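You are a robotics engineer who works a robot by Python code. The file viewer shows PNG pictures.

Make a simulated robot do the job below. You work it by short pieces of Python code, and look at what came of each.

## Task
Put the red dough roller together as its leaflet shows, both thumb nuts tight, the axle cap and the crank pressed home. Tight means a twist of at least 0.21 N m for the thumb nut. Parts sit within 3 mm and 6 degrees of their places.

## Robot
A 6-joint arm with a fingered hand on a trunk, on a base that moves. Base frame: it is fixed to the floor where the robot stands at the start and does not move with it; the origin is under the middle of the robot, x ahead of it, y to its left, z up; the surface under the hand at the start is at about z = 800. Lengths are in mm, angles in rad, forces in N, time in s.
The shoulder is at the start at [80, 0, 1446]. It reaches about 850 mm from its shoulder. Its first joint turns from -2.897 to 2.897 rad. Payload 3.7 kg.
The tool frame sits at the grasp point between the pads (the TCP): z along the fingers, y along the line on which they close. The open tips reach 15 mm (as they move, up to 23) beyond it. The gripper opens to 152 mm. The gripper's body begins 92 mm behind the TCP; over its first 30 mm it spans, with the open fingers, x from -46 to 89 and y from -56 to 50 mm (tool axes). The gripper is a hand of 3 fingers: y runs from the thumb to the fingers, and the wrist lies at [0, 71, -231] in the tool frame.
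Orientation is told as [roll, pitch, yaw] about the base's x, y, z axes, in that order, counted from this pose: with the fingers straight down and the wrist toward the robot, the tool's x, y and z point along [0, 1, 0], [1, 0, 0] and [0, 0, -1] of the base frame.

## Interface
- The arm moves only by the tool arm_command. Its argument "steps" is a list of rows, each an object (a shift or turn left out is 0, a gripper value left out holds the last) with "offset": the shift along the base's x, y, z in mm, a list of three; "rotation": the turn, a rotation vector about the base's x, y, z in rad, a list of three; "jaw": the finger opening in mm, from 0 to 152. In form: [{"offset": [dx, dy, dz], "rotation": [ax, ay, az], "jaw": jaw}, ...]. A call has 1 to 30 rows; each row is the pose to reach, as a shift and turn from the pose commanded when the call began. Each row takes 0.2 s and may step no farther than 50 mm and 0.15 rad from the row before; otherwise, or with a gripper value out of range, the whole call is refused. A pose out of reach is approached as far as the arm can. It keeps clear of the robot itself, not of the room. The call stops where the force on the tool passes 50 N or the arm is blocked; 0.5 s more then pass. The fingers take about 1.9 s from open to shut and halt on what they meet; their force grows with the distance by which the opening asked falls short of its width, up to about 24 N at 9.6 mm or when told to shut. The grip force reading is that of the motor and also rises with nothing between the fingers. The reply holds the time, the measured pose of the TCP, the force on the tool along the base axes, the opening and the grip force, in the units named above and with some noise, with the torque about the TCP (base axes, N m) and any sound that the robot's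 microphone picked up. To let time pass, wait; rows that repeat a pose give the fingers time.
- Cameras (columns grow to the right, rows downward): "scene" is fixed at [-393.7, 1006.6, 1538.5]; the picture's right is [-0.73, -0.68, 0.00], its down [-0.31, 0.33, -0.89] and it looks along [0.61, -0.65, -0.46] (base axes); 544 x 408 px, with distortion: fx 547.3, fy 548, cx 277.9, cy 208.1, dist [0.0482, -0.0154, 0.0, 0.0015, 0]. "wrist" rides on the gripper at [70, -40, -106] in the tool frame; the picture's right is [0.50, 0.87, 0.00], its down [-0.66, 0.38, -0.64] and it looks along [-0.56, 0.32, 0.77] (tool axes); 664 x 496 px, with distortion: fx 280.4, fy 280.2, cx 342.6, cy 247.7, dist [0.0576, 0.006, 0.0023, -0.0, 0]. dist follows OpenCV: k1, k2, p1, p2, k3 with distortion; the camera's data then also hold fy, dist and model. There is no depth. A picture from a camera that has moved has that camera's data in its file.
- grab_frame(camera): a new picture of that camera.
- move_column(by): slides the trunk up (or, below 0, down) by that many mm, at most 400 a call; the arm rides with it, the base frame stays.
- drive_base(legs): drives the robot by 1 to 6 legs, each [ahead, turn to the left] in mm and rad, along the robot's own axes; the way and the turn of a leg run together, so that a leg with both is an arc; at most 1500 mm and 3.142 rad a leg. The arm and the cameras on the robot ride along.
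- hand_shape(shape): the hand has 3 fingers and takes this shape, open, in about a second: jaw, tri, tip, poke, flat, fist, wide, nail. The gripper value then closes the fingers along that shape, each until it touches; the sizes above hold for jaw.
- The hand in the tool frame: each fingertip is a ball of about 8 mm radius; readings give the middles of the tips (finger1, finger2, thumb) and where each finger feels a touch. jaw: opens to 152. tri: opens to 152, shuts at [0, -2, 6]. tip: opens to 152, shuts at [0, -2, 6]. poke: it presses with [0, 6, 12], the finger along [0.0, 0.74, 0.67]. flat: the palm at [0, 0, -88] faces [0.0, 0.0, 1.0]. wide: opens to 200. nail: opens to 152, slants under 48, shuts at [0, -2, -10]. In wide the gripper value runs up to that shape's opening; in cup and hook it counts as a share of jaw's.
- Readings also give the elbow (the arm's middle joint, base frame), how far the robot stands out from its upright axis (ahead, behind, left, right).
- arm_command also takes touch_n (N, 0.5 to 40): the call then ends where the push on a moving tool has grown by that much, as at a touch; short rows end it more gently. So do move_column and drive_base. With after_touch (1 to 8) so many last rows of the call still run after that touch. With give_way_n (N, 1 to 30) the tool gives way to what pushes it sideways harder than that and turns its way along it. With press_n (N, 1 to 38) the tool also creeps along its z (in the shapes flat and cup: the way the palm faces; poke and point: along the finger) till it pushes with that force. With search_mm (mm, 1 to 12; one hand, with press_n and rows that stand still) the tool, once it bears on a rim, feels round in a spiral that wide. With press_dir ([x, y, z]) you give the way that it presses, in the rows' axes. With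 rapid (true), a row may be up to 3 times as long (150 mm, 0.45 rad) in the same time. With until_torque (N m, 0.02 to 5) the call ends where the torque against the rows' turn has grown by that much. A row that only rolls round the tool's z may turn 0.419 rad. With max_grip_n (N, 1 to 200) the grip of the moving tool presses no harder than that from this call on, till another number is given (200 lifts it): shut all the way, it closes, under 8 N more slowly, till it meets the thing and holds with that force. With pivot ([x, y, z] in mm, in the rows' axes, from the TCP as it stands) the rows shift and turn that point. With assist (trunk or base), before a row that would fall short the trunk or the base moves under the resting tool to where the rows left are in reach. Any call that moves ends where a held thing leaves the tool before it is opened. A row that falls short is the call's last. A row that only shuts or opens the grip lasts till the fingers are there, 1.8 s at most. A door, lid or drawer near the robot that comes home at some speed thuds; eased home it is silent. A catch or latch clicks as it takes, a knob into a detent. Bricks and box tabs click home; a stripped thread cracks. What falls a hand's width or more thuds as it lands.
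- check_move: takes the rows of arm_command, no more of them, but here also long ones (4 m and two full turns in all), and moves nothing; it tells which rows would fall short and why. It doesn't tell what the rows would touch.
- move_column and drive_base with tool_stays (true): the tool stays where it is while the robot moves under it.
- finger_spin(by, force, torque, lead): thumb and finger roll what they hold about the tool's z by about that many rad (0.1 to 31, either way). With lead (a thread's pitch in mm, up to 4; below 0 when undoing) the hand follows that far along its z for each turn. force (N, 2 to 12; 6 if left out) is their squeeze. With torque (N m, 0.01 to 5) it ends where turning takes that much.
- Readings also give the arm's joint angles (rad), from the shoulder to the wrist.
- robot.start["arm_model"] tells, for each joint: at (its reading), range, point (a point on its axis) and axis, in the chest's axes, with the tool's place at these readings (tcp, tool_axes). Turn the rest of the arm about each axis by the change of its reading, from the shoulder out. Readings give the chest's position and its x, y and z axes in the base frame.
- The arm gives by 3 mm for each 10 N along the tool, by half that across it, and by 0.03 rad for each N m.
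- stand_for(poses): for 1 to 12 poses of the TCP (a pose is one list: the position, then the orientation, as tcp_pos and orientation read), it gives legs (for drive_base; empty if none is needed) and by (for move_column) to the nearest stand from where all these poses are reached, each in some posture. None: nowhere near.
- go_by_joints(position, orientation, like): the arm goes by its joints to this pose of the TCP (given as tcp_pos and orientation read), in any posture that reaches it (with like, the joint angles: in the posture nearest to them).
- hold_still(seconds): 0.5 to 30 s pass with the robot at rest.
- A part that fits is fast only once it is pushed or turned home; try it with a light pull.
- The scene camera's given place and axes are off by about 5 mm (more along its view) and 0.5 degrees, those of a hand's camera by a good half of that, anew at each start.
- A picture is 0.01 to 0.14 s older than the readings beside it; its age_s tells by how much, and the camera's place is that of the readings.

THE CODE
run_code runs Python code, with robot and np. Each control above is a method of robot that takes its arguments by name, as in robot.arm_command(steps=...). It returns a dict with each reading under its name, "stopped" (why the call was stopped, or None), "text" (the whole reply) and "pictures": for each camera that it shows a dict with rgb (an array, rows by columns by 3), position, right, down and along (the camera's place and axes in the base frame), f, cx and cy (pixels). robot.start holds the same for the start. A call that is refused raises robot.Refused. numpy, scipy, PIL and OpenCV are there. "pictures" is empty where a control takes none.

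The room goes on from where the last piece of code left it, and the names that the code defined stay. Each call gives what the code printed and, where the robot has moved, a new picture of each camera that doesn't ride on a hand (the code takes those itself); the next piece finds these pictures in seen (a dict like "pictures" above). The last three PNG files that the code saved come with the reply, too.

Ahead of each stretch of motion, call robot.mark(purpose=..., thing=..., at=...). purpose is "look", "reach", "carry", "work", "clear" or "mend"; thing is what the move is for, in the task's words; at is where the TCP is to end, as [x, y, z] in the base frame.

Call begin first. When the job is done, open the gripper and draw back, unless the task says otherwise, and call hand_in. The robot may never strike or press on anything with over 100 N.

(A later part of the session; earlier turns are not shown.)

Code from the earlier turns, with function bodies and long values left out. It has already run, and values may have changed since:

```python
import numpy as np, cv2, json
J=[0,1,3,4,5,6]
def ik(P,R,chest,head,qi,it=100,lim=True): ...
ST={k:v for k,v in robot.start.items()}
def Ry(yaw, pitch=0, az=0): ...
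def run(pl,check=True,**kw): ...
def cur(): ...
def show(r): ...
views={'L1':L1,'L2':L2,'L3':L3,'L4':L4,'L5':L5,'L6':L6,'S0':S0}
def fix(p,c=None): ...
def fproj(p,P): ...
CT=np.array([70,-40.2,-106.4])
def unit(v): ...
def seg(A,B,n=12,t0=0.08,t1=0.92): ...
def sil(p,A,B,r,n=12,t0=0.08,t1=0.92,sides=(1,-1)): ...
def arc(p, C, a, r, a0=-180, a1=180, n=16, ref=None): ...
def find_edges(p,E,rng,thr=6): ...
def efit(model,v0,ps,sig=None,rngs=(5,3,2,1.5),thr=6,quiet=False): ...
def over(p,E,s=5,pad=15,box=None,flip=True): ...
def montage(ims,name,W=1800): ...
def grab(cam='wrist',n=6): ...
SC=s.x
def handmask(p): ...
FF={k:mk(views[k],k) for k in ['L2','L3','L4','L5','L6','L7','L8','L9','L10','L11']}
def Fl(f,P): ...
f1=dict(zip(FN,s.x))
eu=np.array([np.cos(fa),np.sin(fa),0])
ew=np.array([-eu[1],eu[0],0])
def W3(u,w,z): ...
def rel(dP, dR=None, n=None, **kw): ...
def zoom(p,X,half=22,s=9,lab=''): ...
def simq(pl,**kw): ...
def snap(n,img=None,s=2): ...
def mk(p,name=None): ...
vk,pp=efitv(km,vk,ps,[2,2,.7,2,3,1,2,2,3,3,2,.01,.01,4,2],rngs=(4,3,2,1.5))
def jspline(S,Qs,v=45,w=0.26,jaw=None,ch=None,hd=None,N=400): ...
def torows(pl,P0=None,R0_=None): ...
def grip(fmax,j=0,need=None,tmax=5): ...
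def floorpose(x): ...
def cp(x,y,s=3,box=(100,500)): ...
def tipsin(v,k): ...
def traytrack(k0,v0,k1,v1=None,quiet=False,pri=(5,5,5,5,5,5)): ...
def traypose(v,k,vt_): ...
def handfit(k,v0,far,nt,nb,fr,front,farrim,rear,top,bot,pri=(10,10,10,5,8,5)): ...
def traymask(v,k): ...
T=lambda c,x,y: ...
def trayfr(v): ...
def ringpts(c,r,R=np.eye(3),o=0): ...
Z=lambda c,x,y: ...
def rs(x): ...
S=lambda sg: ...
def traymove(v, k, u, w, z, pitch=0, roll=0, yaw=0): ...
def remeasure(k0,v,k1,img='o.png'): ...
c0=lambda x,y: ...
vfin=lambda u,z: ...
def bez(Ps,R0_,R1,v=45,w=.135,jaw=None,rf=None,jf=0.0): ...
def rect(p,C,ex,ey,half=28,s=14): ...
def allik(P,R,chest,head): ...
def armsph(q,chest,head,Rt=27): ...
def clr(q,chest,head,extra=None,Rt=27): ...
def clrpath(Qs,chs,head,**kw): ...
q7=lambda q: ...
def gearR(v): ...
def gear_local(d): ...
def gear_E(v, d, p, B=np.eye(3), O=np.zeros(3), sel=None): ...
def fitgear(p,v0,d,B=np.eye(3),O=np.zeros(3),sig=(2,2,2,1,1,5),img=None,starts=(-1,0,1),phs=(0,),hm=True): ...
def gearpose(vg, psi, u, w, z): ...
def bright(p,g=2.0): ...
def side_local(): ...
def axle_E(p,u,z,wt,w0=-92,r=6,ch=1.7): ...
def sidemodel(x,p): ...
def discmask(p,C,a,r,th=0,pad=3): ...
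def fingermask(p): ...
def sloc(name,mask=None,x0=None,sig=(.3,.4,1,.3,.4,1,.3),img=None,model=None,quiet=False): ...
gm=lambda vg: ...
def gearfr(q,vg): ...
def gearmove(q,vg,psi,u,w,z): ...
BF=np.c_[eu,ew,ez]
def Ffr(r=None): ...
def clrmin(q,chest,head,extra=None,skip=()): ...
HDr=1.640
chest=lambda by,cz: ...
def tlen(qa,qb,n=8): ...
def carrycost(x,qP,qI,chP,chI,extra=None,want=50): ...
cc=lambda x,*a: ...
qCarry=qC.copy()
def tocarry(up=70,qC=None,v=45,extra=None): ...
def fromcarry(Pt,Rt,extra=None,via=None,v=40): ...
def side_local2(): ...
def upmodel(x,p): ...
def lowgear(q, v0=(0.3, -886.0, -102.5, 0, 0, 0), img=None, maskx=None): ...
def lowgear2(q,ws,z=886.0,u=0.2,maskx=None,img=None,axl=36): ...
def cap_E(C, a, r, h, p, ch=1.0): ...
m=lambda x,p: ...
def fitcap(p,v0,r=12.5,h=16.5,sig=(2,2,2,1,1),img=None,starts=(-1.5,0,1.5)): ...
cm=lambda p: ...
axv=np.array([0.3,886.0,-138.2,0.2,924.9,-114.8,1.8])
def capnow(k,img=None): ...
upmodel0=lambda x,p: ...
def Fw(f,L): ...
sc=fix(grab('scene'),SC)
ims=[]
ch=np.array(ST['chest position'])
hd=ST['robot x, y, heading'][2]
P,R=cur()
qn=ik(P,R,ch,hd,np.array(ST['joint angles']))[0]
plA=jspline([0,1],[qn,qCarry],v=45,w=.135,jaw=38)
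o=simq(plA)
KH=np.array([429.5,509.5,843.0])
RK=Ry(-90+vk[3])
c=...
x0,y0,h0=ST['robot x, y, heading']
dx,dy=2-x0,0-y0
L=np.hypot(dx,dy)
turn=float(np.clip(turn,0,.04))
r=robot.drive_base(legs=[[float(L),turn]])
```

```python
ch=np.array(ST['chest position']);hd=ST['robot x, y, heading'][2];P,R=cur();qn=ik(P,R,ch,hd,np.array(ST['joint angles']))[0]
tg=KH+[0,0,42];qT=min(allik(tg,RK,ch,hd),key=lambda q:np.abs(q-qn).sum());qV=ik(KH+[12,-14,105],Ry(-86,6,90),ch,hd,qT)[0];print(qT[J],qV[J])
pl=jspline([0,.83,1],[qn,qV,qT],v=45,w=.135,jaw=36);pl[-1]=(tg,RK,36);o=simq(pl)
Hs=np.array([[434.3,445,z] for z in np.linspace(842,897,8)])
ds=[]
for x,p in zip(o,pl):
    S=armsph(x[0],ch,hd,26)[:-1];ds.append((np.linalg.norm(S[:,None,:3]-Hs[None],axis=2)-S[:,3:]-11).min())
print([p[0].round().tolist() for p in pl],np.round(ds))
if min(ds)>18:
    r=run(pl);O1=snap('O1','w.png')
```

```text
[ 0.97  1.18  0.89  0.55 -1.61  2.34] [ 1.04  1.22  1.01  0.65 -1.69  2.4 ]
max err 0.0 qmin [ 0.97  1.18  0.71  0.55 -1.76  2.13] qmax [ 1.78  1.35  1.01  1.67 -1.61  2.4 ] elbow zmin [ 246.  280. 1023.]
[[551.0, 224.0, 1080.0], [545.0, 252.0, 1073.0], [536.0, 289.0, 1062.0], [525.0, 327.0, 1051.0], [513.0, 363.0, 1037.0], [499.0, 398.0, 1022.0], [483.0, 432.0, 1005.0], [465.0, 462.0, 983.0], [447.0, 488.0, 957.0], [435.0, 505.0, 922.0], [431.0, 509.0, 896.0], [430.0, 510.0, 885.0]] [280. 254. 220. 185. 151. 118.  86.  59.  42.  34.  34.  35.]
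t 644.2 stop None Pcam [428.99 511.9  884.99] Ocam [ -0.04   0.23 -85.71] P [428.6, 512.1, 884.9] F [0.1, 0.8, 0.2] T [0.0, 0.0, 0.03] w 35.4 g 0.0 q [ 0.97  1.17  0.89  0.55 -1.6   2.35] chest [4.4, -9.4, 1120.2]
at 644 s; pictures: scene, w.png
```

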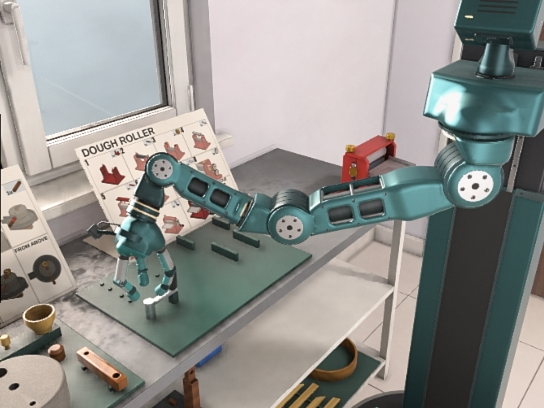

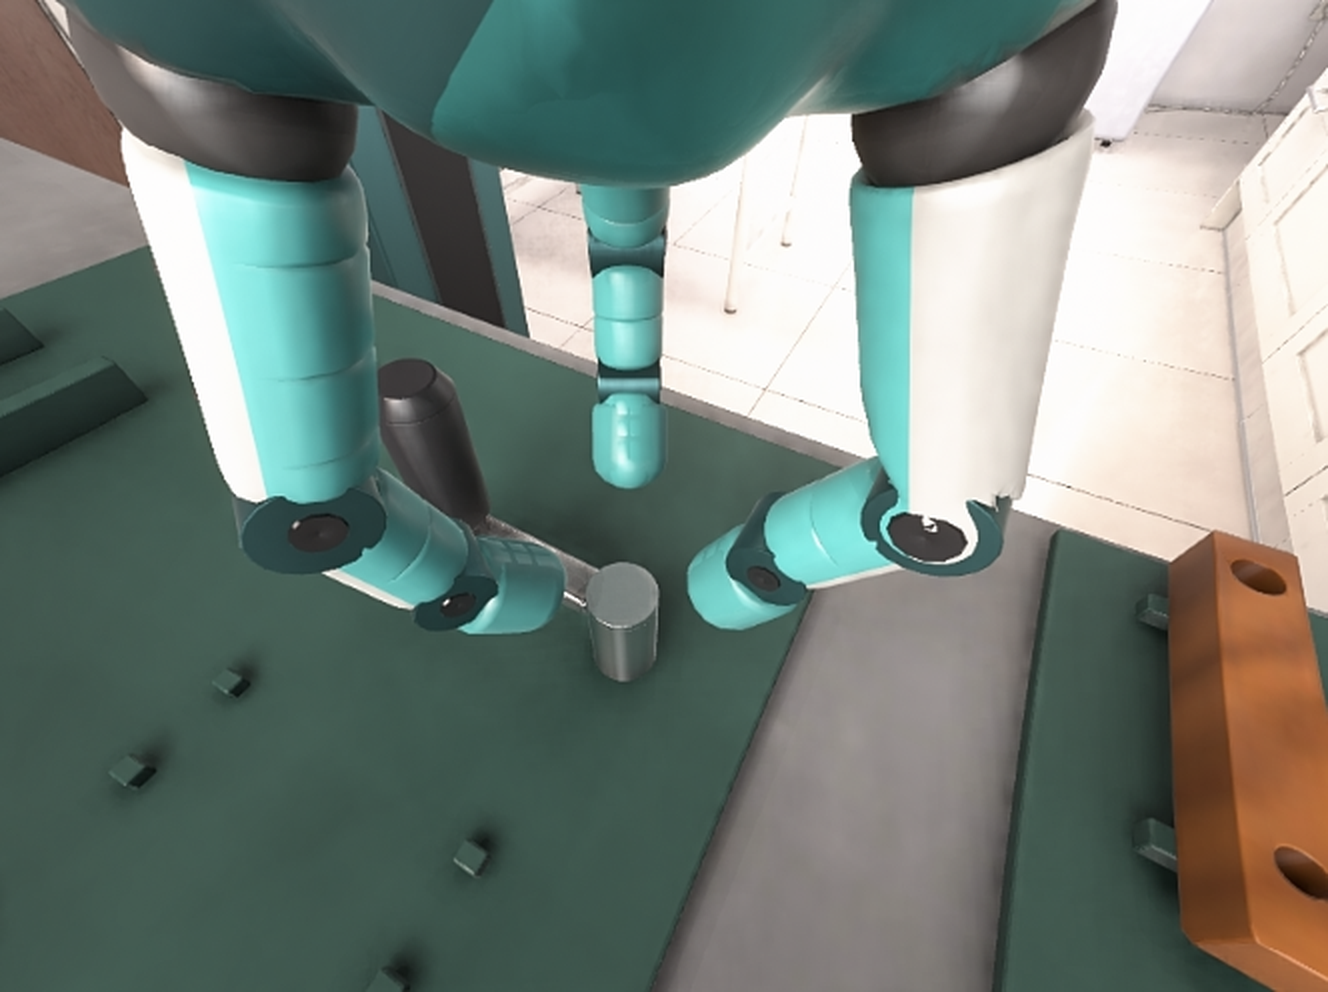

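```python
kd=np.array([64.2,11.07,38.8,11.1,55.4,7.9,49.3])  # arm length, hub r, hub length, handle r, handle top above hub top, top r, start of taper
def crank_E(v,p,d=None,full=False):
    La,rh,hl,rg,zt,rt,zs=kd if d is None else d;P,R0_=p['tool'];R=R0_@gearR(v);C=P+R0_@v[:3];a=R[:,2];G=C+R[:,1]*La
    E=[arc(p,C,a,rh,-180,180,22),sil(p,C+a*1,C+a*(hl-1),rh,10),arc(p,C+a*hl,a,rh,-65,65,8),sil(p,G-a*4,G-a*(zs-1),rg,12),arc(p,G-a*zt,a,rt,-180,180,12),seg(C+a*6.3+R[:,1]*13-R[:,0]*6.6,G+a*6.3-R[:,1]*10-R[:,0]*6.6,8)]
    return np.vstack(E)
def fitcrank(p,v0,sig=(2,2,2,2,2,3),img=None,starts=(-1.5,0,1.5),rngs=(4,2.5,1.5,1)):
    res=[];dv=unit(np.array(v0[:3])-CT);m=lambda v,p:crank_E(v,p)
    for s in starts:
        v=efit(m,np.array(v0,float)+np.r_[dv*s,0,0,0],[p],sig,rngs=rngs,thr=4,quiet=True);E=m(v,p);uv,n,ok=find_edges(p,E,1,4);dd=np.abs(((uv-fproj(p,E[:,:3]))*n).sum(1));res.append((np.mean(np.where(ok,np.minimum(dd,.7),.7)),v,E[ok]))
    res.sort(key=lambda x:x[0])
    for c,v,E in res: print('  %.3f'%c,v,len(E))
    if img: montage([over(p,res[0][2],s=7,pad=18)],img)
    return res[0][1]
def tealmask(p):
    im=cv2.GaussianBlur(p['rgb'],(0,0),.8).astype(int);r,g,b=im[...,0],im[...,1],im[...,2];return cv2.dilate(((g-r>30)&(b-r>28)).astype(np.uint8),np.ones((5,5),np.uint8))
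pb=bright(O1,1.3);pb['mask']=tealmask(O1);P,R=O1['tool']
v0=np.r_[R.T@(np.array([429.5,509.5,847.4])-P),0,0,0];print(v0)
vK=fitcrank(pb,v0,sig=(3,3,1,.2,.2,2),img='q1.png');print(P+R@vK[:3])
x=efit(lambda x,p:crank_E(np.r_[x[:3],vK[3:5],x[3]],p,x[4:]),np.r_[vK[:3],vK[5],kd],[pb],[2,2,.5,2,.7,.2,.7,.3,.7,.5,.5],rngs=(1.5,1,1),thr=4)
```

```text
[ 0.36  2.58 37.58  0.    0.    0.  ]
  0.329 [ 0.12  3.69 37.53 -0.13 -0.06 -0.08] 84
  0.331 [ 0.16  3.66 37.46 -0.11 -0.07 -0.05] 84
  0.331 [ 0.14  3.67 37.49 -0.12 -0.06 -0.07] 84
[429.34 508.38 847.44]
fit [ 0.17  3.68 37.47  0.3  64.88 11.11 38.77 11.14 54.34  8.4  49.3 ] 
  sd [0.22 0.15 0.44 0.15 0.33 0.05 0.31 0.07 0.26 0.09 0.5 ] n 85 med px 0.19 inl 0.93
at 644 s; pictures: q1.png
```

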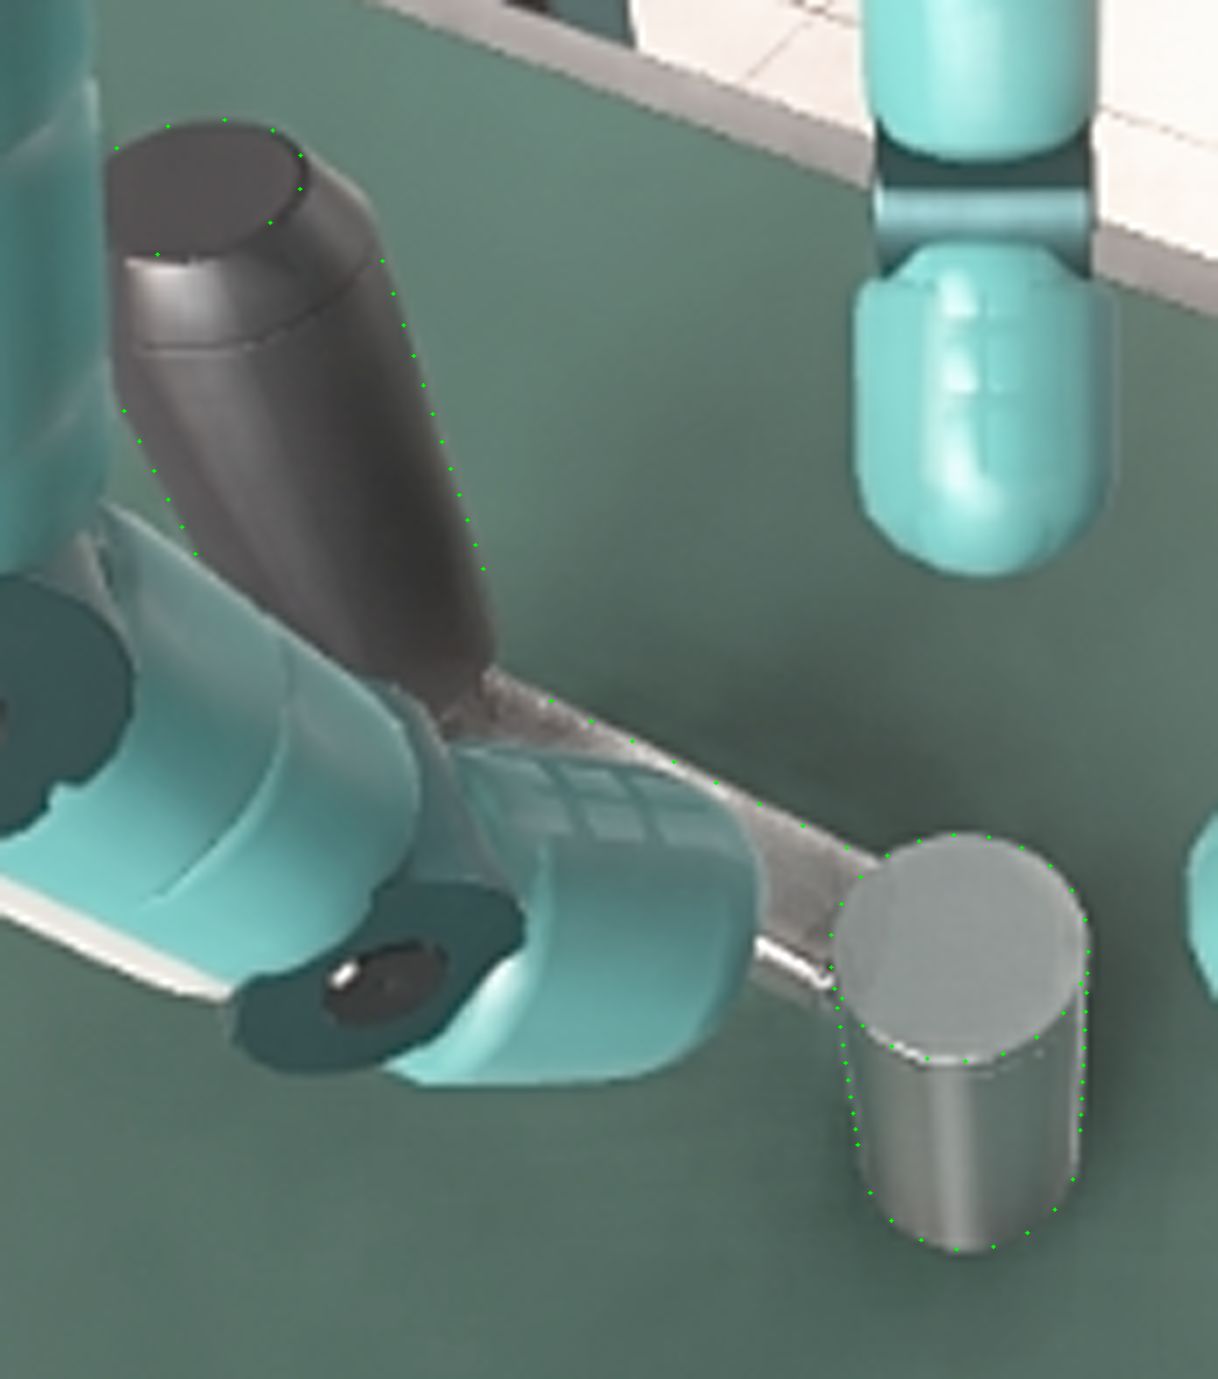

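```python
kd=np.array([64.85,11.11,38.8,11.14,54.4,8.4,48.5])
P,R=O1['tool'];r=rel(R@np.array([0,3.3,39]),n=4)
O2=snap('O2');pb=bright(O2,1.3);pb['mask']=tealmask(O2);vK=fitcrank(pb,[0,0.3,-1.5,0,0,.3],sig=(3,3,2,.3,.3,1),img='q2.png')
```

```text
t 645.4 stop None Pcam [429.66 507.04 845.77] Ocam [  0.04   0.27 -85.67] P [427.5, 505.0, 844.5] F [-0.2, 0.4, -0.3] T [0.0, 0.02, 0.02] w 35.4 g 0.1 q [ 0.98  1.09  0.91  0.56 -1.55  2.31] chest [4.5, -9.5, 1120.2]
  0.332 [ 1.04 -1.14 -2.59 -0.19 -0.15  0.38] 73
  0.334 [ 1.06 -1.18 -2.64 -0.26 -0.14  0.34] 74
  0.334 [ 1.07 -1.18 -2.64 -0.25 -0.14  0.36] 73
at 645 s; pictures: scene, q2.png
```

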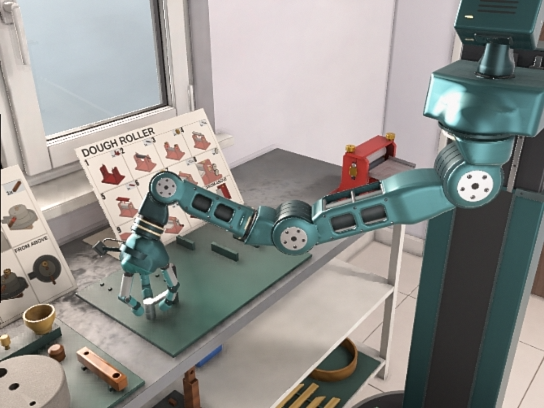

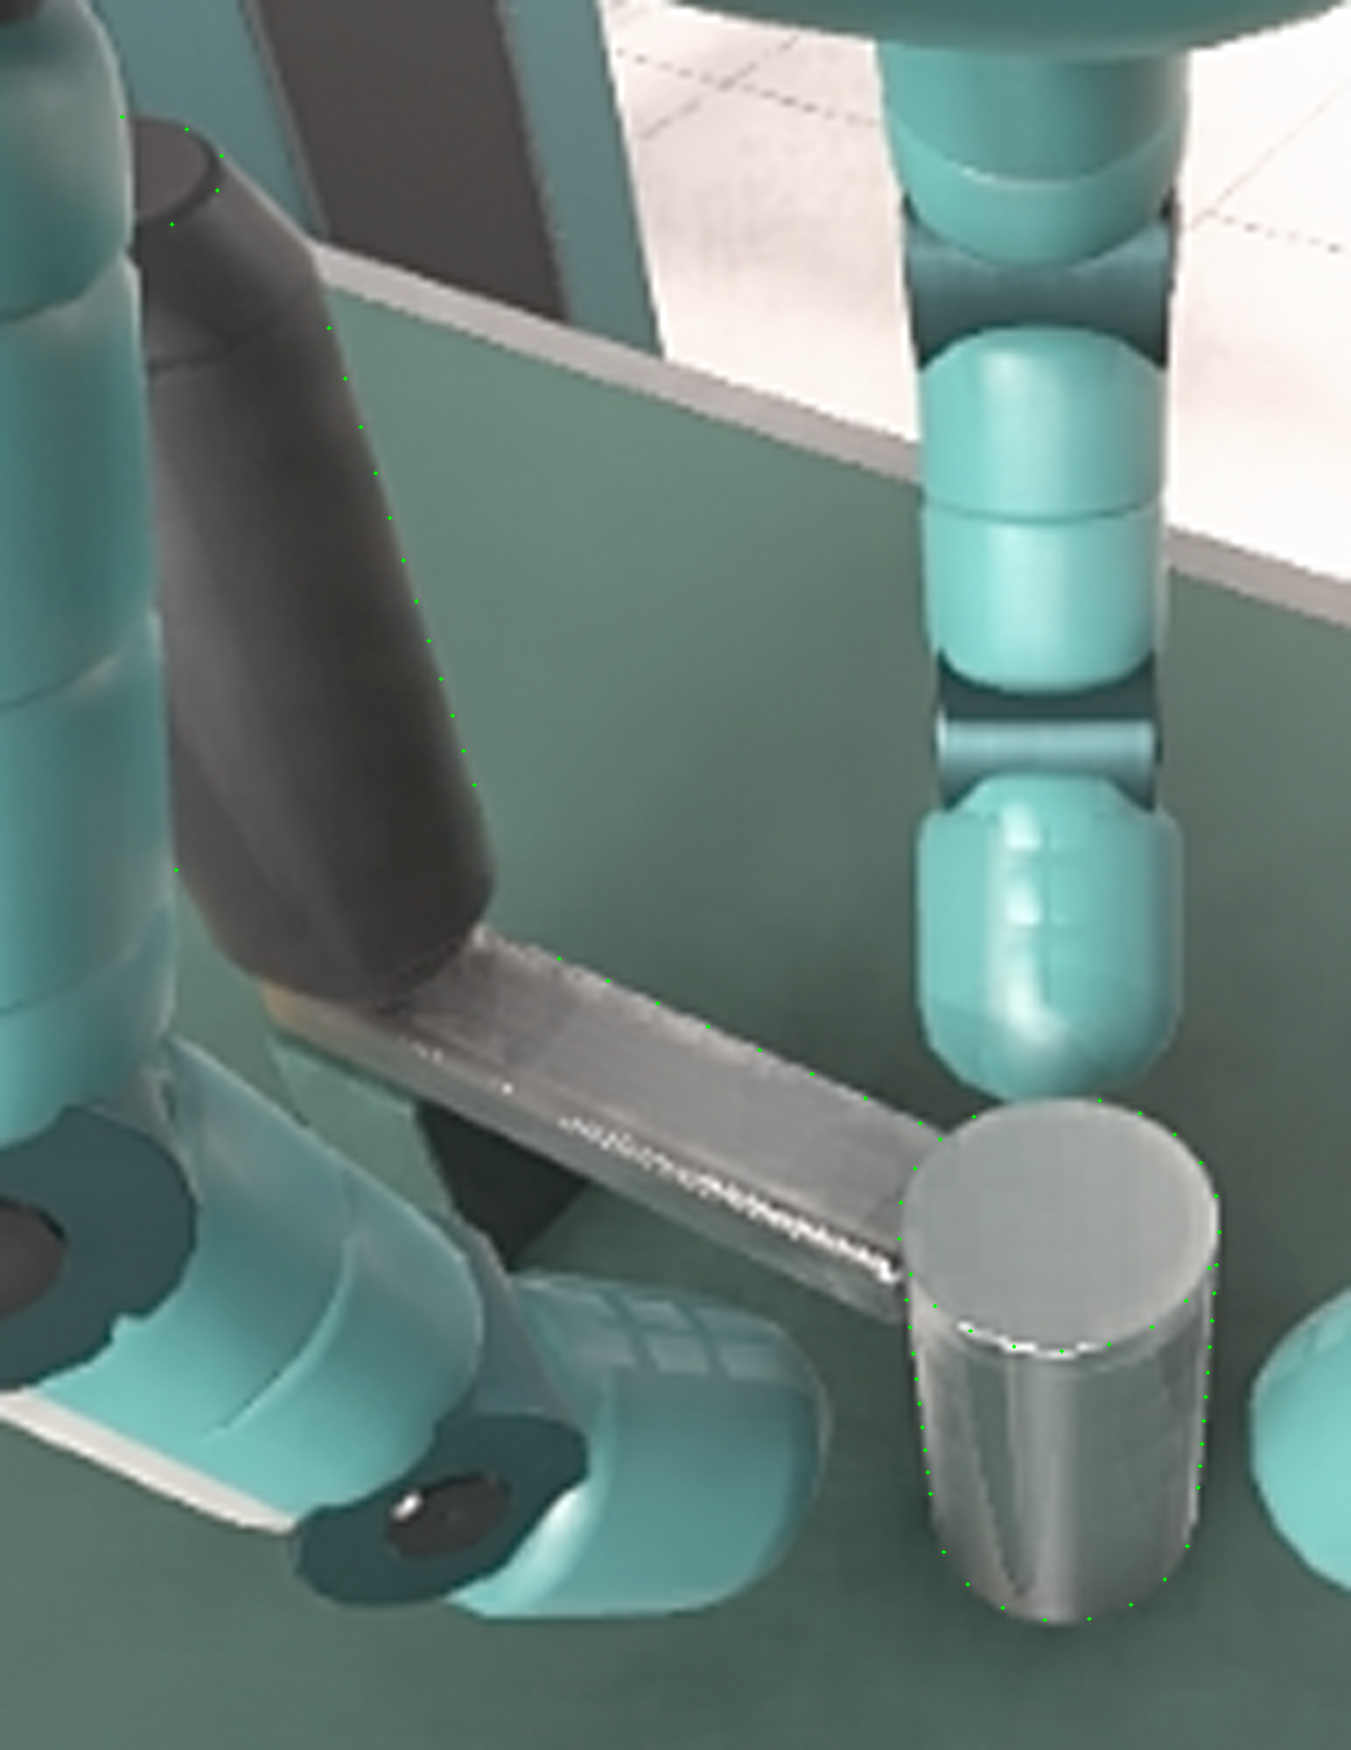

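```python
P,R=O2['tool'];d=R@np.array([0.85,-1.35,2.9])
r=robot.arm_command(steps=[{'offset':(d*.6).tolist(),'jaw':30},{'offset':d.tolist(),'jaw':26}]);show(r)
r=grip(21,need=18)
O3=snap('O3');pb=bright(O3,1.3);pb['mask']=tealmask(O3);vK3=fitcrank(pb,[0.2,0.2,-5.5,0,0,.3],sig=(2,2,2,1,1,2))
robot.mark(purpose='carry',thing='crank',at=W3(0,-137,886).round(1).tolist())
r=rel([0,0,25],n=3)
O4=snap('O4');pb=bright(O4,1.3);pb['mask']=tealmask(O4);vK4=fitcrank(pb,vK3,sig=(2,2,2,3,3,3),img='q3.png',rngs=(6,4,2.5,1.5,1));print(ST['fingertips'])
```

```text
t 646.2 stop None Pcam [430.54 509.35 842.06] Ocam [ -0.07   0.32 -85.7 ] P [428.6, 507.9, 842.3] F [-0.2, -0.8, -0.6] T [0.01, 0.0, -0.01] w 28.0 g 6.7 q [ 0.97  1.1   0.89  0.55 -1.54  2.3 ] chest [4.5, -9.6, 1120.2]
   > touch: [[8.8, 4.4, 3.1], [-9.3, 3.7, 3.9], -]
t 646.7 stop None Pcam [430.44 509.35 841.86] Ocam [ -0.07   0.33 -85.69] P [428.6, 507.9, 842.1] F [0.2, 0.6, 0.0] T [0.02, 0.0, 0.02] w 26.6 g 21.0 q [ 0.97  1.1   0.89  0.55 -1.54  2.3 ] chest [4.6, -9.6, 1120.2]
   > mean force: [-0.22, -0.25, 0.08]
   > touch: [[8.8, 4.9, 3.2], [-9.1, 4.5, 2.8], [-0.6, -12.5, 3.7]]
tips [[13.1, 8.1, 2.8], [-13.1, 8.9, 2.7], [0.1, -17.0, 4.3]]
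  0.484 [ 0.2  -0.17 -6.98 -0.59 -0.02 -0.23] 46
  0.491 [ 0.03 -0.01 -6.72 -0.31 -0.11 -0.12] 45
  0.500 [-0.4   0.28 -6.    0.07 -0.04 -0.2 ] 48
t 647.6 stop None Pcam [431.05 508.17 867.96] Ocam [  0.02   0.45 -85.75] P [430.0, 506.6, 868.2] F [0.7, -0.1, -2.1] T [0.06, 0.0, -0.01] w 26.7 g 20.8 q [ 0.98  1.13  0.91  0.56 -1.58  2.33] chest [4.6, -9.5, 1120.2]
   > touch: [[7.9, 5.3, 2.8], [-9.9, 5.0, 3.2], [-0.2, -12.6, 4.6]]
  0.492 [ 0.29 -0.06 -6.95  0.01 -0.13 -0.69] 43
  0.503 [ 0.18  0.06 -6.79  0.56 -0.24 -0.47] 43
  0.505 [ 0.21  0.03 -6.85  0.59 -0.23 -0.45] 43
[[13.1, 8.1, 2.8], [-13.1, 8.9, 2.7], [0.1, -17.0, 4.3]]
at 648 s; pictures: scene, q3.png
```

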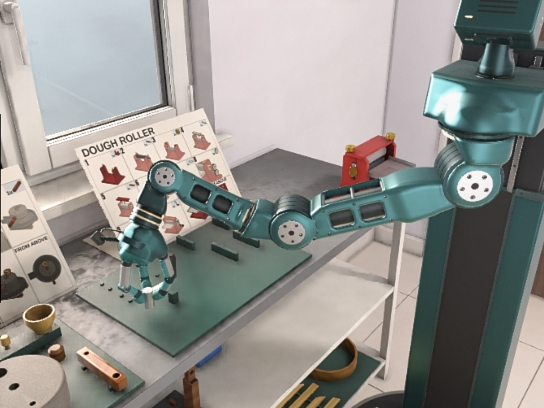

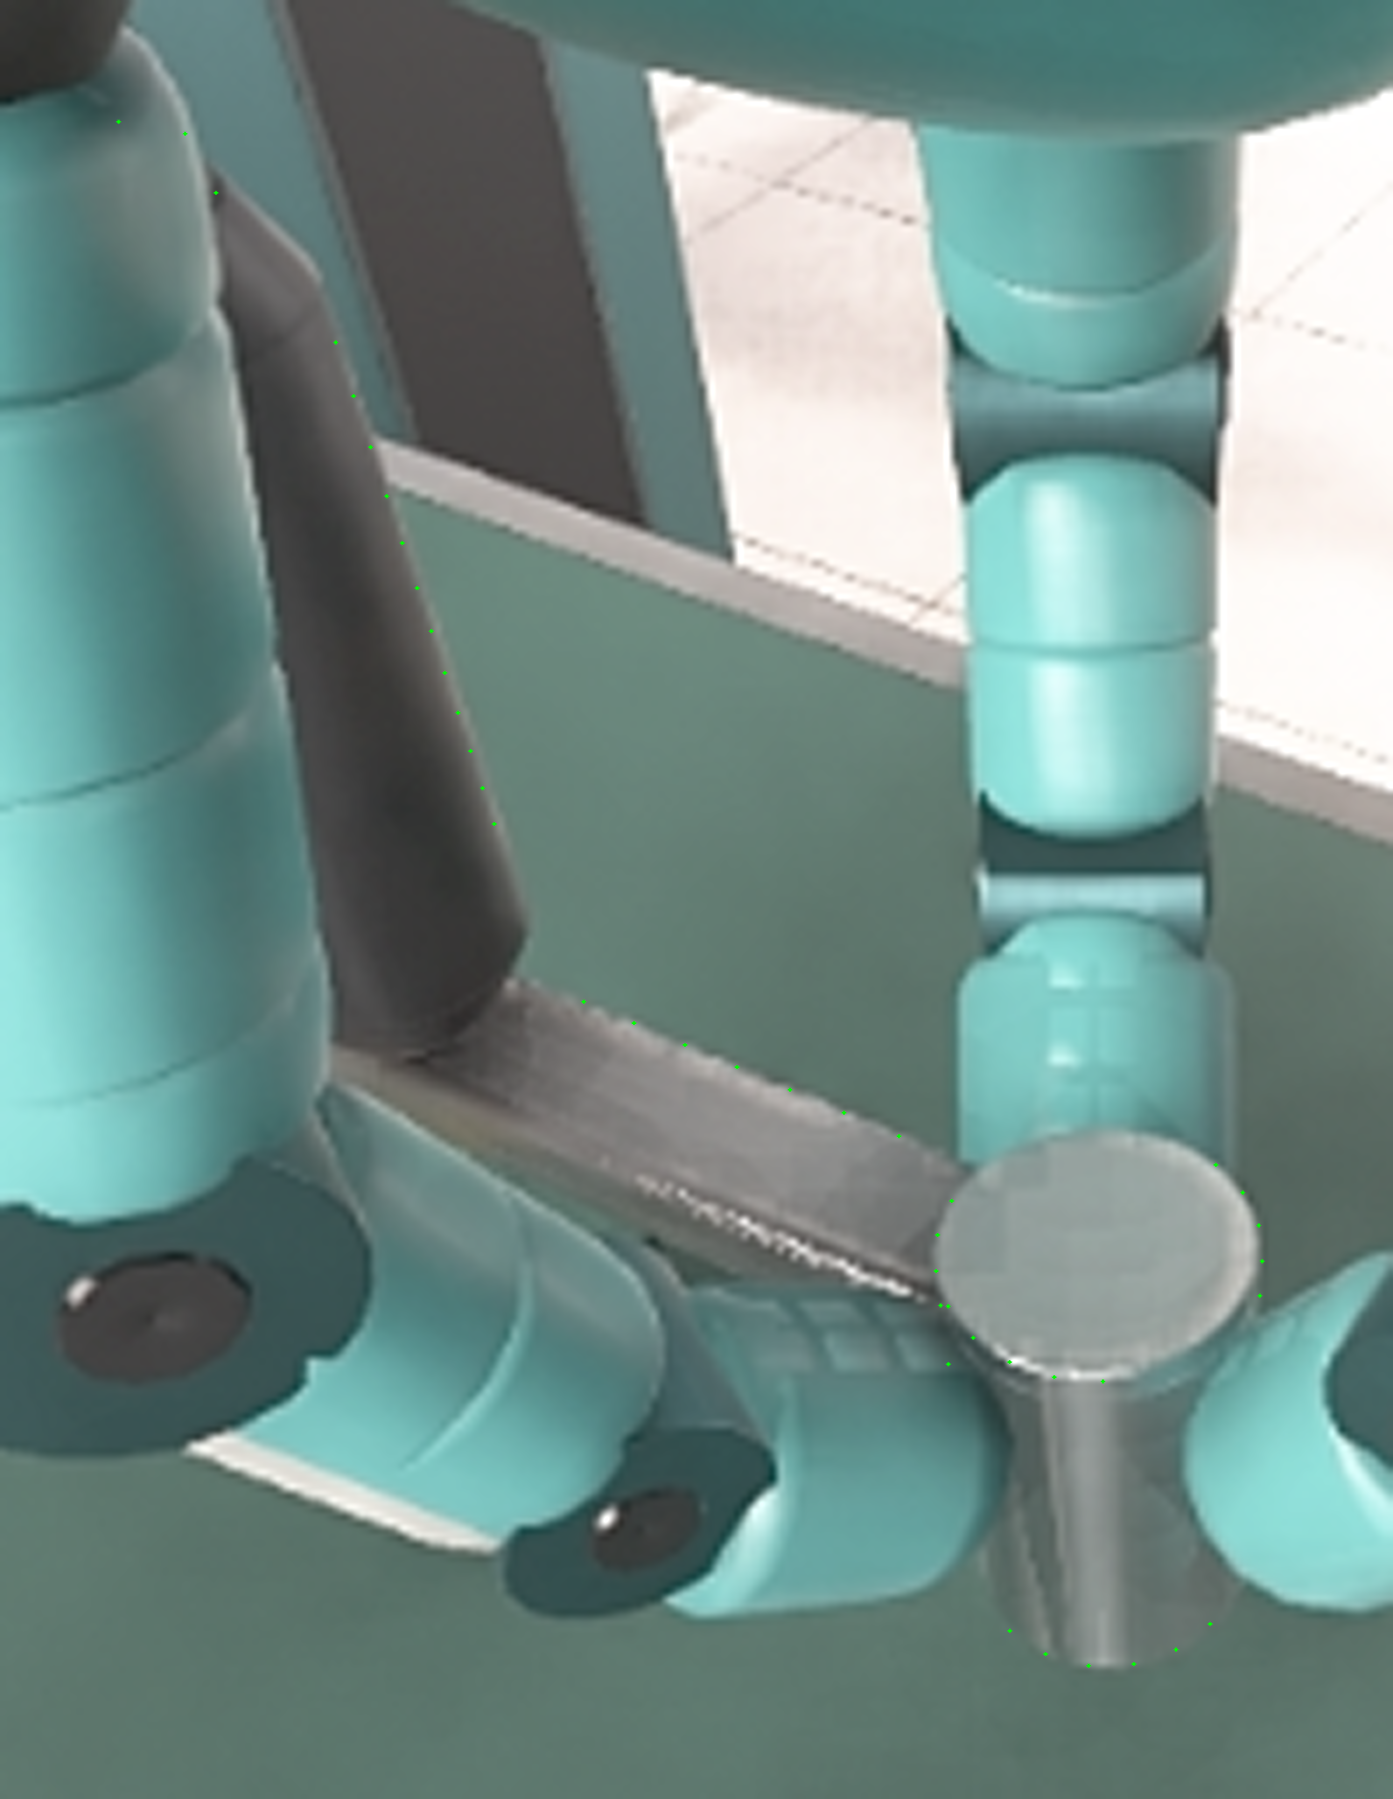

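```python
XK=np.array([[0,65,z,12] for z in(0,-20,-40,-55)]+[[0,32,2,8],[0,0,26,12]],float)
pl=tocarry(up=60,v=38,extra=XK)
r=run(pl)
O5=snap('O5');pb=bright(O5,1.3);pb['mask']=tealmask(O5);vK5=fitcrank(pb,vK4,sig=(1,1,1,3,3,3))
if r and not r['stopped'] and r['grip_force']>15 and np.abs(vK5[3:5]).max()<4:
    r=robot.drive_base(legs=[[-150,-0.032],[-536,0.0]]);show(r);print(r['robot x, y, heading'])
O6=snap('O6','w.png');pb=bright(O6,1.3);pb['mask']=tealmask(O6);vK6=fitcrank(pb,vK5,sig=(1,1,1,3,3,3))
```

```text
max err 0.0 qmin [ 0.98  1.16  0.69  0.56 -1.76  2.12] qmax [ 1.81  1.35  0.92  1.72 -1.61  2.39] elbow zmin [ 248.  279. 1015.]
{'frame': (197, 11, 7), 'tray': (242, 11, 7), 'plate': (281, 11, 7), 'table': (93, 0, 87), 'axles': (385, 11, 12), 'gears': (377, 11, 12)}
14 [[431.0, 509.0, 881.0], [431.0, 509.0, 906.0], [434.0, 504.0, 940.0], [451.0, 481.0, 960.0]]
t 650.8 stop None Pcam [ 555.61  210.87 1087.71] Ocam [ -5.1   52.11 -88.59] P [555.7, 209.2, 1086.6] F [-0.3, 0.0, -1.3] T [0.09, 0.02, 0.01] w 26.8 g 20.4 q [ 1.81  1.38  0.65  1.71 -1.76  2.09] chest [4.7, -9.6, 1120.2]
   > touch: [[8.9, 5.0, 2.6], [-8.6, 5.5, 3.1], [0.5, -12.2, 4.2]]
  0.482 [ 0.26  0.16 -6.87  1.57 -0.22  0.14] 45
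  0.487 [ 0.1   0.31 -6.59  1.68 -0.23  0.17] 45
  0.492 [-0.02  0.45 -6.36  1.79 -0.24  0.21] 45
t 655.0 stop None Pcam [ 610.47 -490.82 1087.95] Ocam [ -5.33  51.94 -90.7 ] P [609.8, -490.9, 1085.8] F [-0.1, 0.4, -1.5] T [0.06, -0.01, -0.02] w 26.8 g 21.3 q [ 1.81  1.38  0.65  1.71 -1.76  2.09] chest [49.9, -692.9, 1121.7]
   > touch: [[9.4, 5.0, 3.7], [-9.6, 5.5, 2.8], [0.7, -12.4, 3.7]]
[45.8, -698.2, 1.635]
  0.406 [ 0.1   0.31 -6.83  1.98  0.07 -0.15] 66
  0.430 [ 0.38  0.2  -7.26  1.08  0.48 -0.79] 66
  0.432 [ 0.38  0.22 -7.25  1.12  0.59 -0.79] 66
at 655 s; pictures: scene, w.png
```

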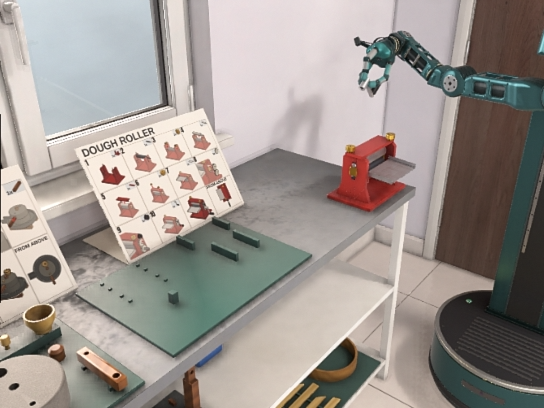

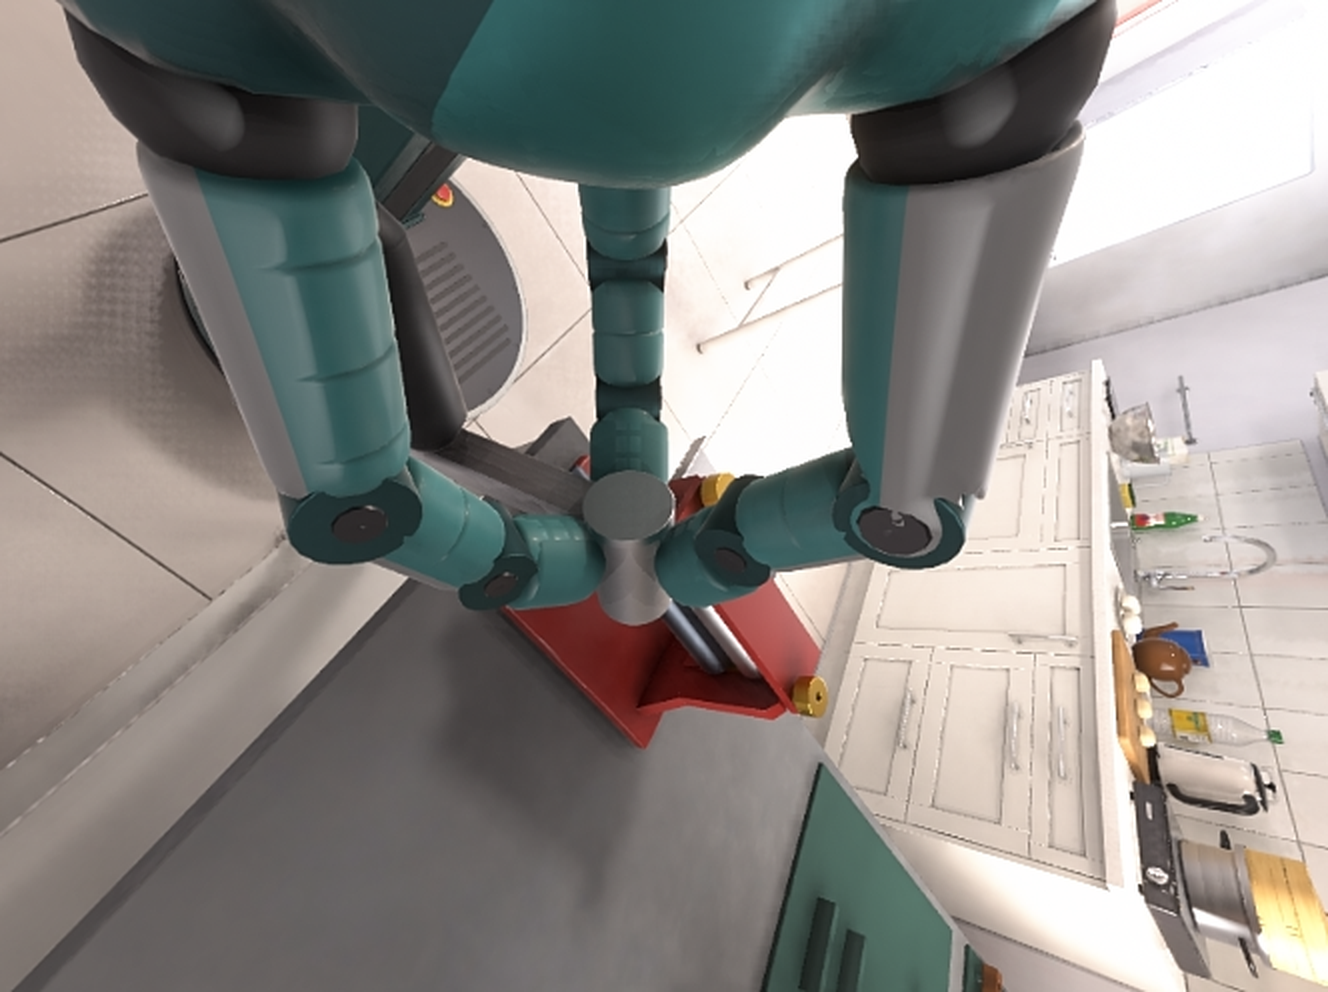

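```python
vKh=np.array([0.1,0.3,-6.8,1.8,0,0]);axv[2]=-138.5
pl=fromcarry(*gearpose(vKh,270,axv[0],-214,axv[1]),extra=XK,v=36)
t=robot.check_move(steps=torows(pl))['text'];print(t[:150])
r=run(pl)
def kmask(v):
    def m(p):
        P,R=p['tool'];R2=R@gearR(v);C=P+R@v[:3];return discmask(p,C,R2[:,2],11.5,39)|discmask(p,C+R2[:,1]*65-R2[:,2]*55,R2[:,2],11.5,68)|discmask(p,C+R2[:,1]*22+R2[:,2]*6,R2[:,2],14,7)|discmask(p,C+R2[:,1]*45+R2[:,2]*6,R2[:,2],14,7)
    return m
def cranknow(k,v0,img=None,model=None,sig=(.1,.1,.3,.1,.1,.3,.1)):
    snap(k);q=sloc(k,kmask(v0),sig=sig,model=model or upmodel0,quiet=True);print('shift',q['position']-mk(views[k])['position'],'axle',q['x'][:3])
    pb=dict(q,rgb=bright(dict(rgb=q['rgb0']),1.3)['rgb'],mask=tealmask(dict(rgb=q['rgb0'])));v=fitcrank(pb,v0,sig=(.7,.7,1,2,2,2),starts=(-.7,0,.7),rngs=(2.5,1.5,1))
    P,R=q['tool'];R2=R@gearR(v);C=P+R@v[:3];print('hub top',Fl(f1,C)[0],'mouth',Fl(f1,C+38.8*R2[:,2])[0],'axis deg (u,z)',np.degrees((R2[:,2]@BF)[[0,2]]).round(2),'arm off plumb %.1f'%np.degrees(R2[:,1]@eu))
    if img: montage([over(q,np.vstack([crank_E(v,q),(model or upmodel0)(q['x'],q)]),s=4,box=(230,70,520,400))],img)
    return q,v
q,vK7=cranknow('O7',vKh,'q4.png',sig=(.3,.3,.5,.1,.1,.3,.1))
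```

```text
[ 1.92  0.49  1.15  2.28 -1.8   1.86]
max err 0.0 qmin [ 1.81  0.49  0.65  1.73 -1.8   1.86] qmax [ 1.92  1.35  1.15  2.28 -1.77  2.08] elbow zmin [ 230. -668.  838.]
{'frame': (73, 6, 87), 'tray': (98, 9, 87), 'plate': (88, 9, 87), 'table': (59, 9, 82), 'axles': (30, 8, 87), 'gears': (53, 7, 87)}
[[144.0, -199.0, 1077.0], [138.0, -200.0, 1055.0], [127.0, -202.0, 1025.0], [113.0, -204.0, 996.0], [96.0, -205.0, 968.0], [75.0, -206.0, 944.0], [52.0, -207.0, 921.0], [26.0, -207.0, 901.0], [8.0, -207.0, 891.0], [0.0, -207.0, 886.0]]
every row is in reach
fingertips at the last pose, as now bent (base frame): [[478.0, -509.0, 876.0], [452.0, -510.0, 876.0], [464.0, -508.0, 901.0]]
t 657.5 stop None Pcam [ 464.34 -512.23  883.64] Ocam [  1.63  88.05 -84.4 ] P [464.1, -512.9, 883.2] F [1.1, -0.7, -1.7] T [-0.01, 0.0, 0.01] w 26.7 g 20.9 q [ 1.93  0.49  1.15  2.28 -1.81  1.85] chest [50.0, -694.6, 1121.7]
   > touch: [[8.9, 4.8, 2.8], [-9.3, 5.5, 2.0], [0.1, -11.6, 4.0]]
shift [-2.19 -0.52  2.67] axle [   0.08  886.05 -138.3 ]
  0.407 [-0.53  0.89 -5.66  1.42  0.33  0.04] 66
  0.419 [-0.1   0.56 -6.28  1.06  0.1   0.15] 67
  0.423 [-0.01  0.52 -6.38  1.12 -0.02  0.25] 66
hub top [  -3.12 -214.62  885.09] mouth [  -2.57 -175.82  884.64] axis deg (u,z) [ 0.82 -0.67] arm off plumb 0.2
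at 657 s; pictures: scene, q4.png
```

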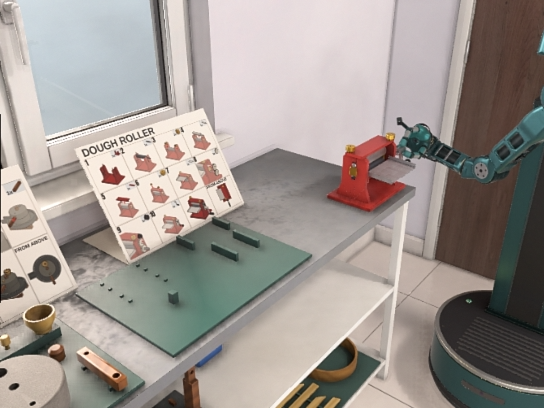

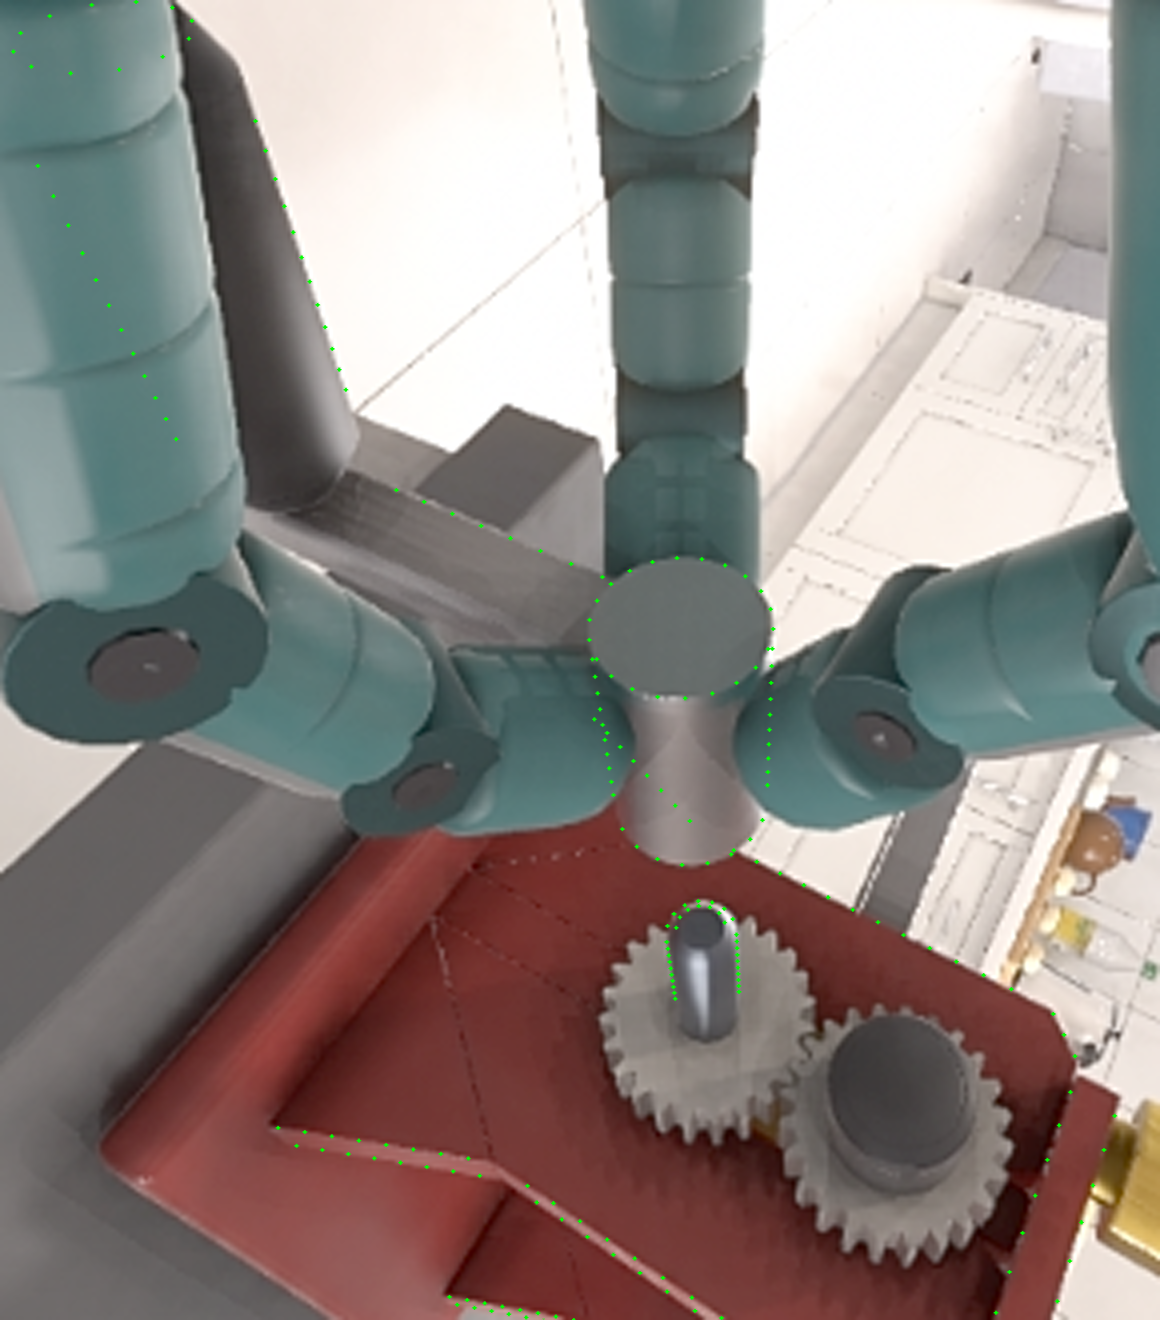

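```python
vKh=np.array([0.0,0.45,-6.5,1.3,0.1,0.1]);axv[0]=0.2
dP,dR=gearmove(q,vKh,270,axv[0],-182.5,axv[1])
r=rel(dP,dR,n=4)
q,vK8=cranknow('O8',vKh,'q5.png')
P,R=q['tool'];R2=R@gearR(vKh);C=P+R@vKh[:3];print('prior: mouth',Fl(f1,C+38.8*R2[:,2])[0],np.degrees((R2[:,2]@BF)[[0,2]]).round(2))
```

```text
dP (u,w,z) [ 2.7 32.9  0.5] dR deg [0.78 0.31 0.59]
t 658.7 stop None Pcam [ 467.04 -478.34  886.58] Ocam [ -4.05  88.97 -89.41] P [465.7, -479.0, 886.2] F [0.8, 1.2, -1.7] T [0.0, 0.0, 0.01] w 26.7 g 21.3 q [ 1.85  0.47  1.18  2.28 -1.75  1.82] chest [50.1, -694.7, 1121.7]
   > touch: [[9.1, 5.1, 3.0], [-8.4, 4.9, 2.7], [-0.5, -11.6, 3.7]]
shift [-3.31 -0.86  2.14] axle [   0.22  885.97 -138.5 ]
  0.397 [ 0.21  0.52 -6.53  1.08 -0.39  0.69] 66
  0.416 [-0.22  0.74 -6.05  1.22  0.02  0.36] 67
  0.419 [-0.14  0.69 -6.14  1.22 -0.06  0.42] 66
hub top [   1.66 -182.06  887.9 ] mouth [   1.3  -143.26  887.85] axis deg (u,z) [-0.53 -0.07] arm off plumb -0.6
prior: mouth [   1.43 -143.23  888.07] [-0.05  0.15]
at 659 s; pictures: scene, q5.png
```

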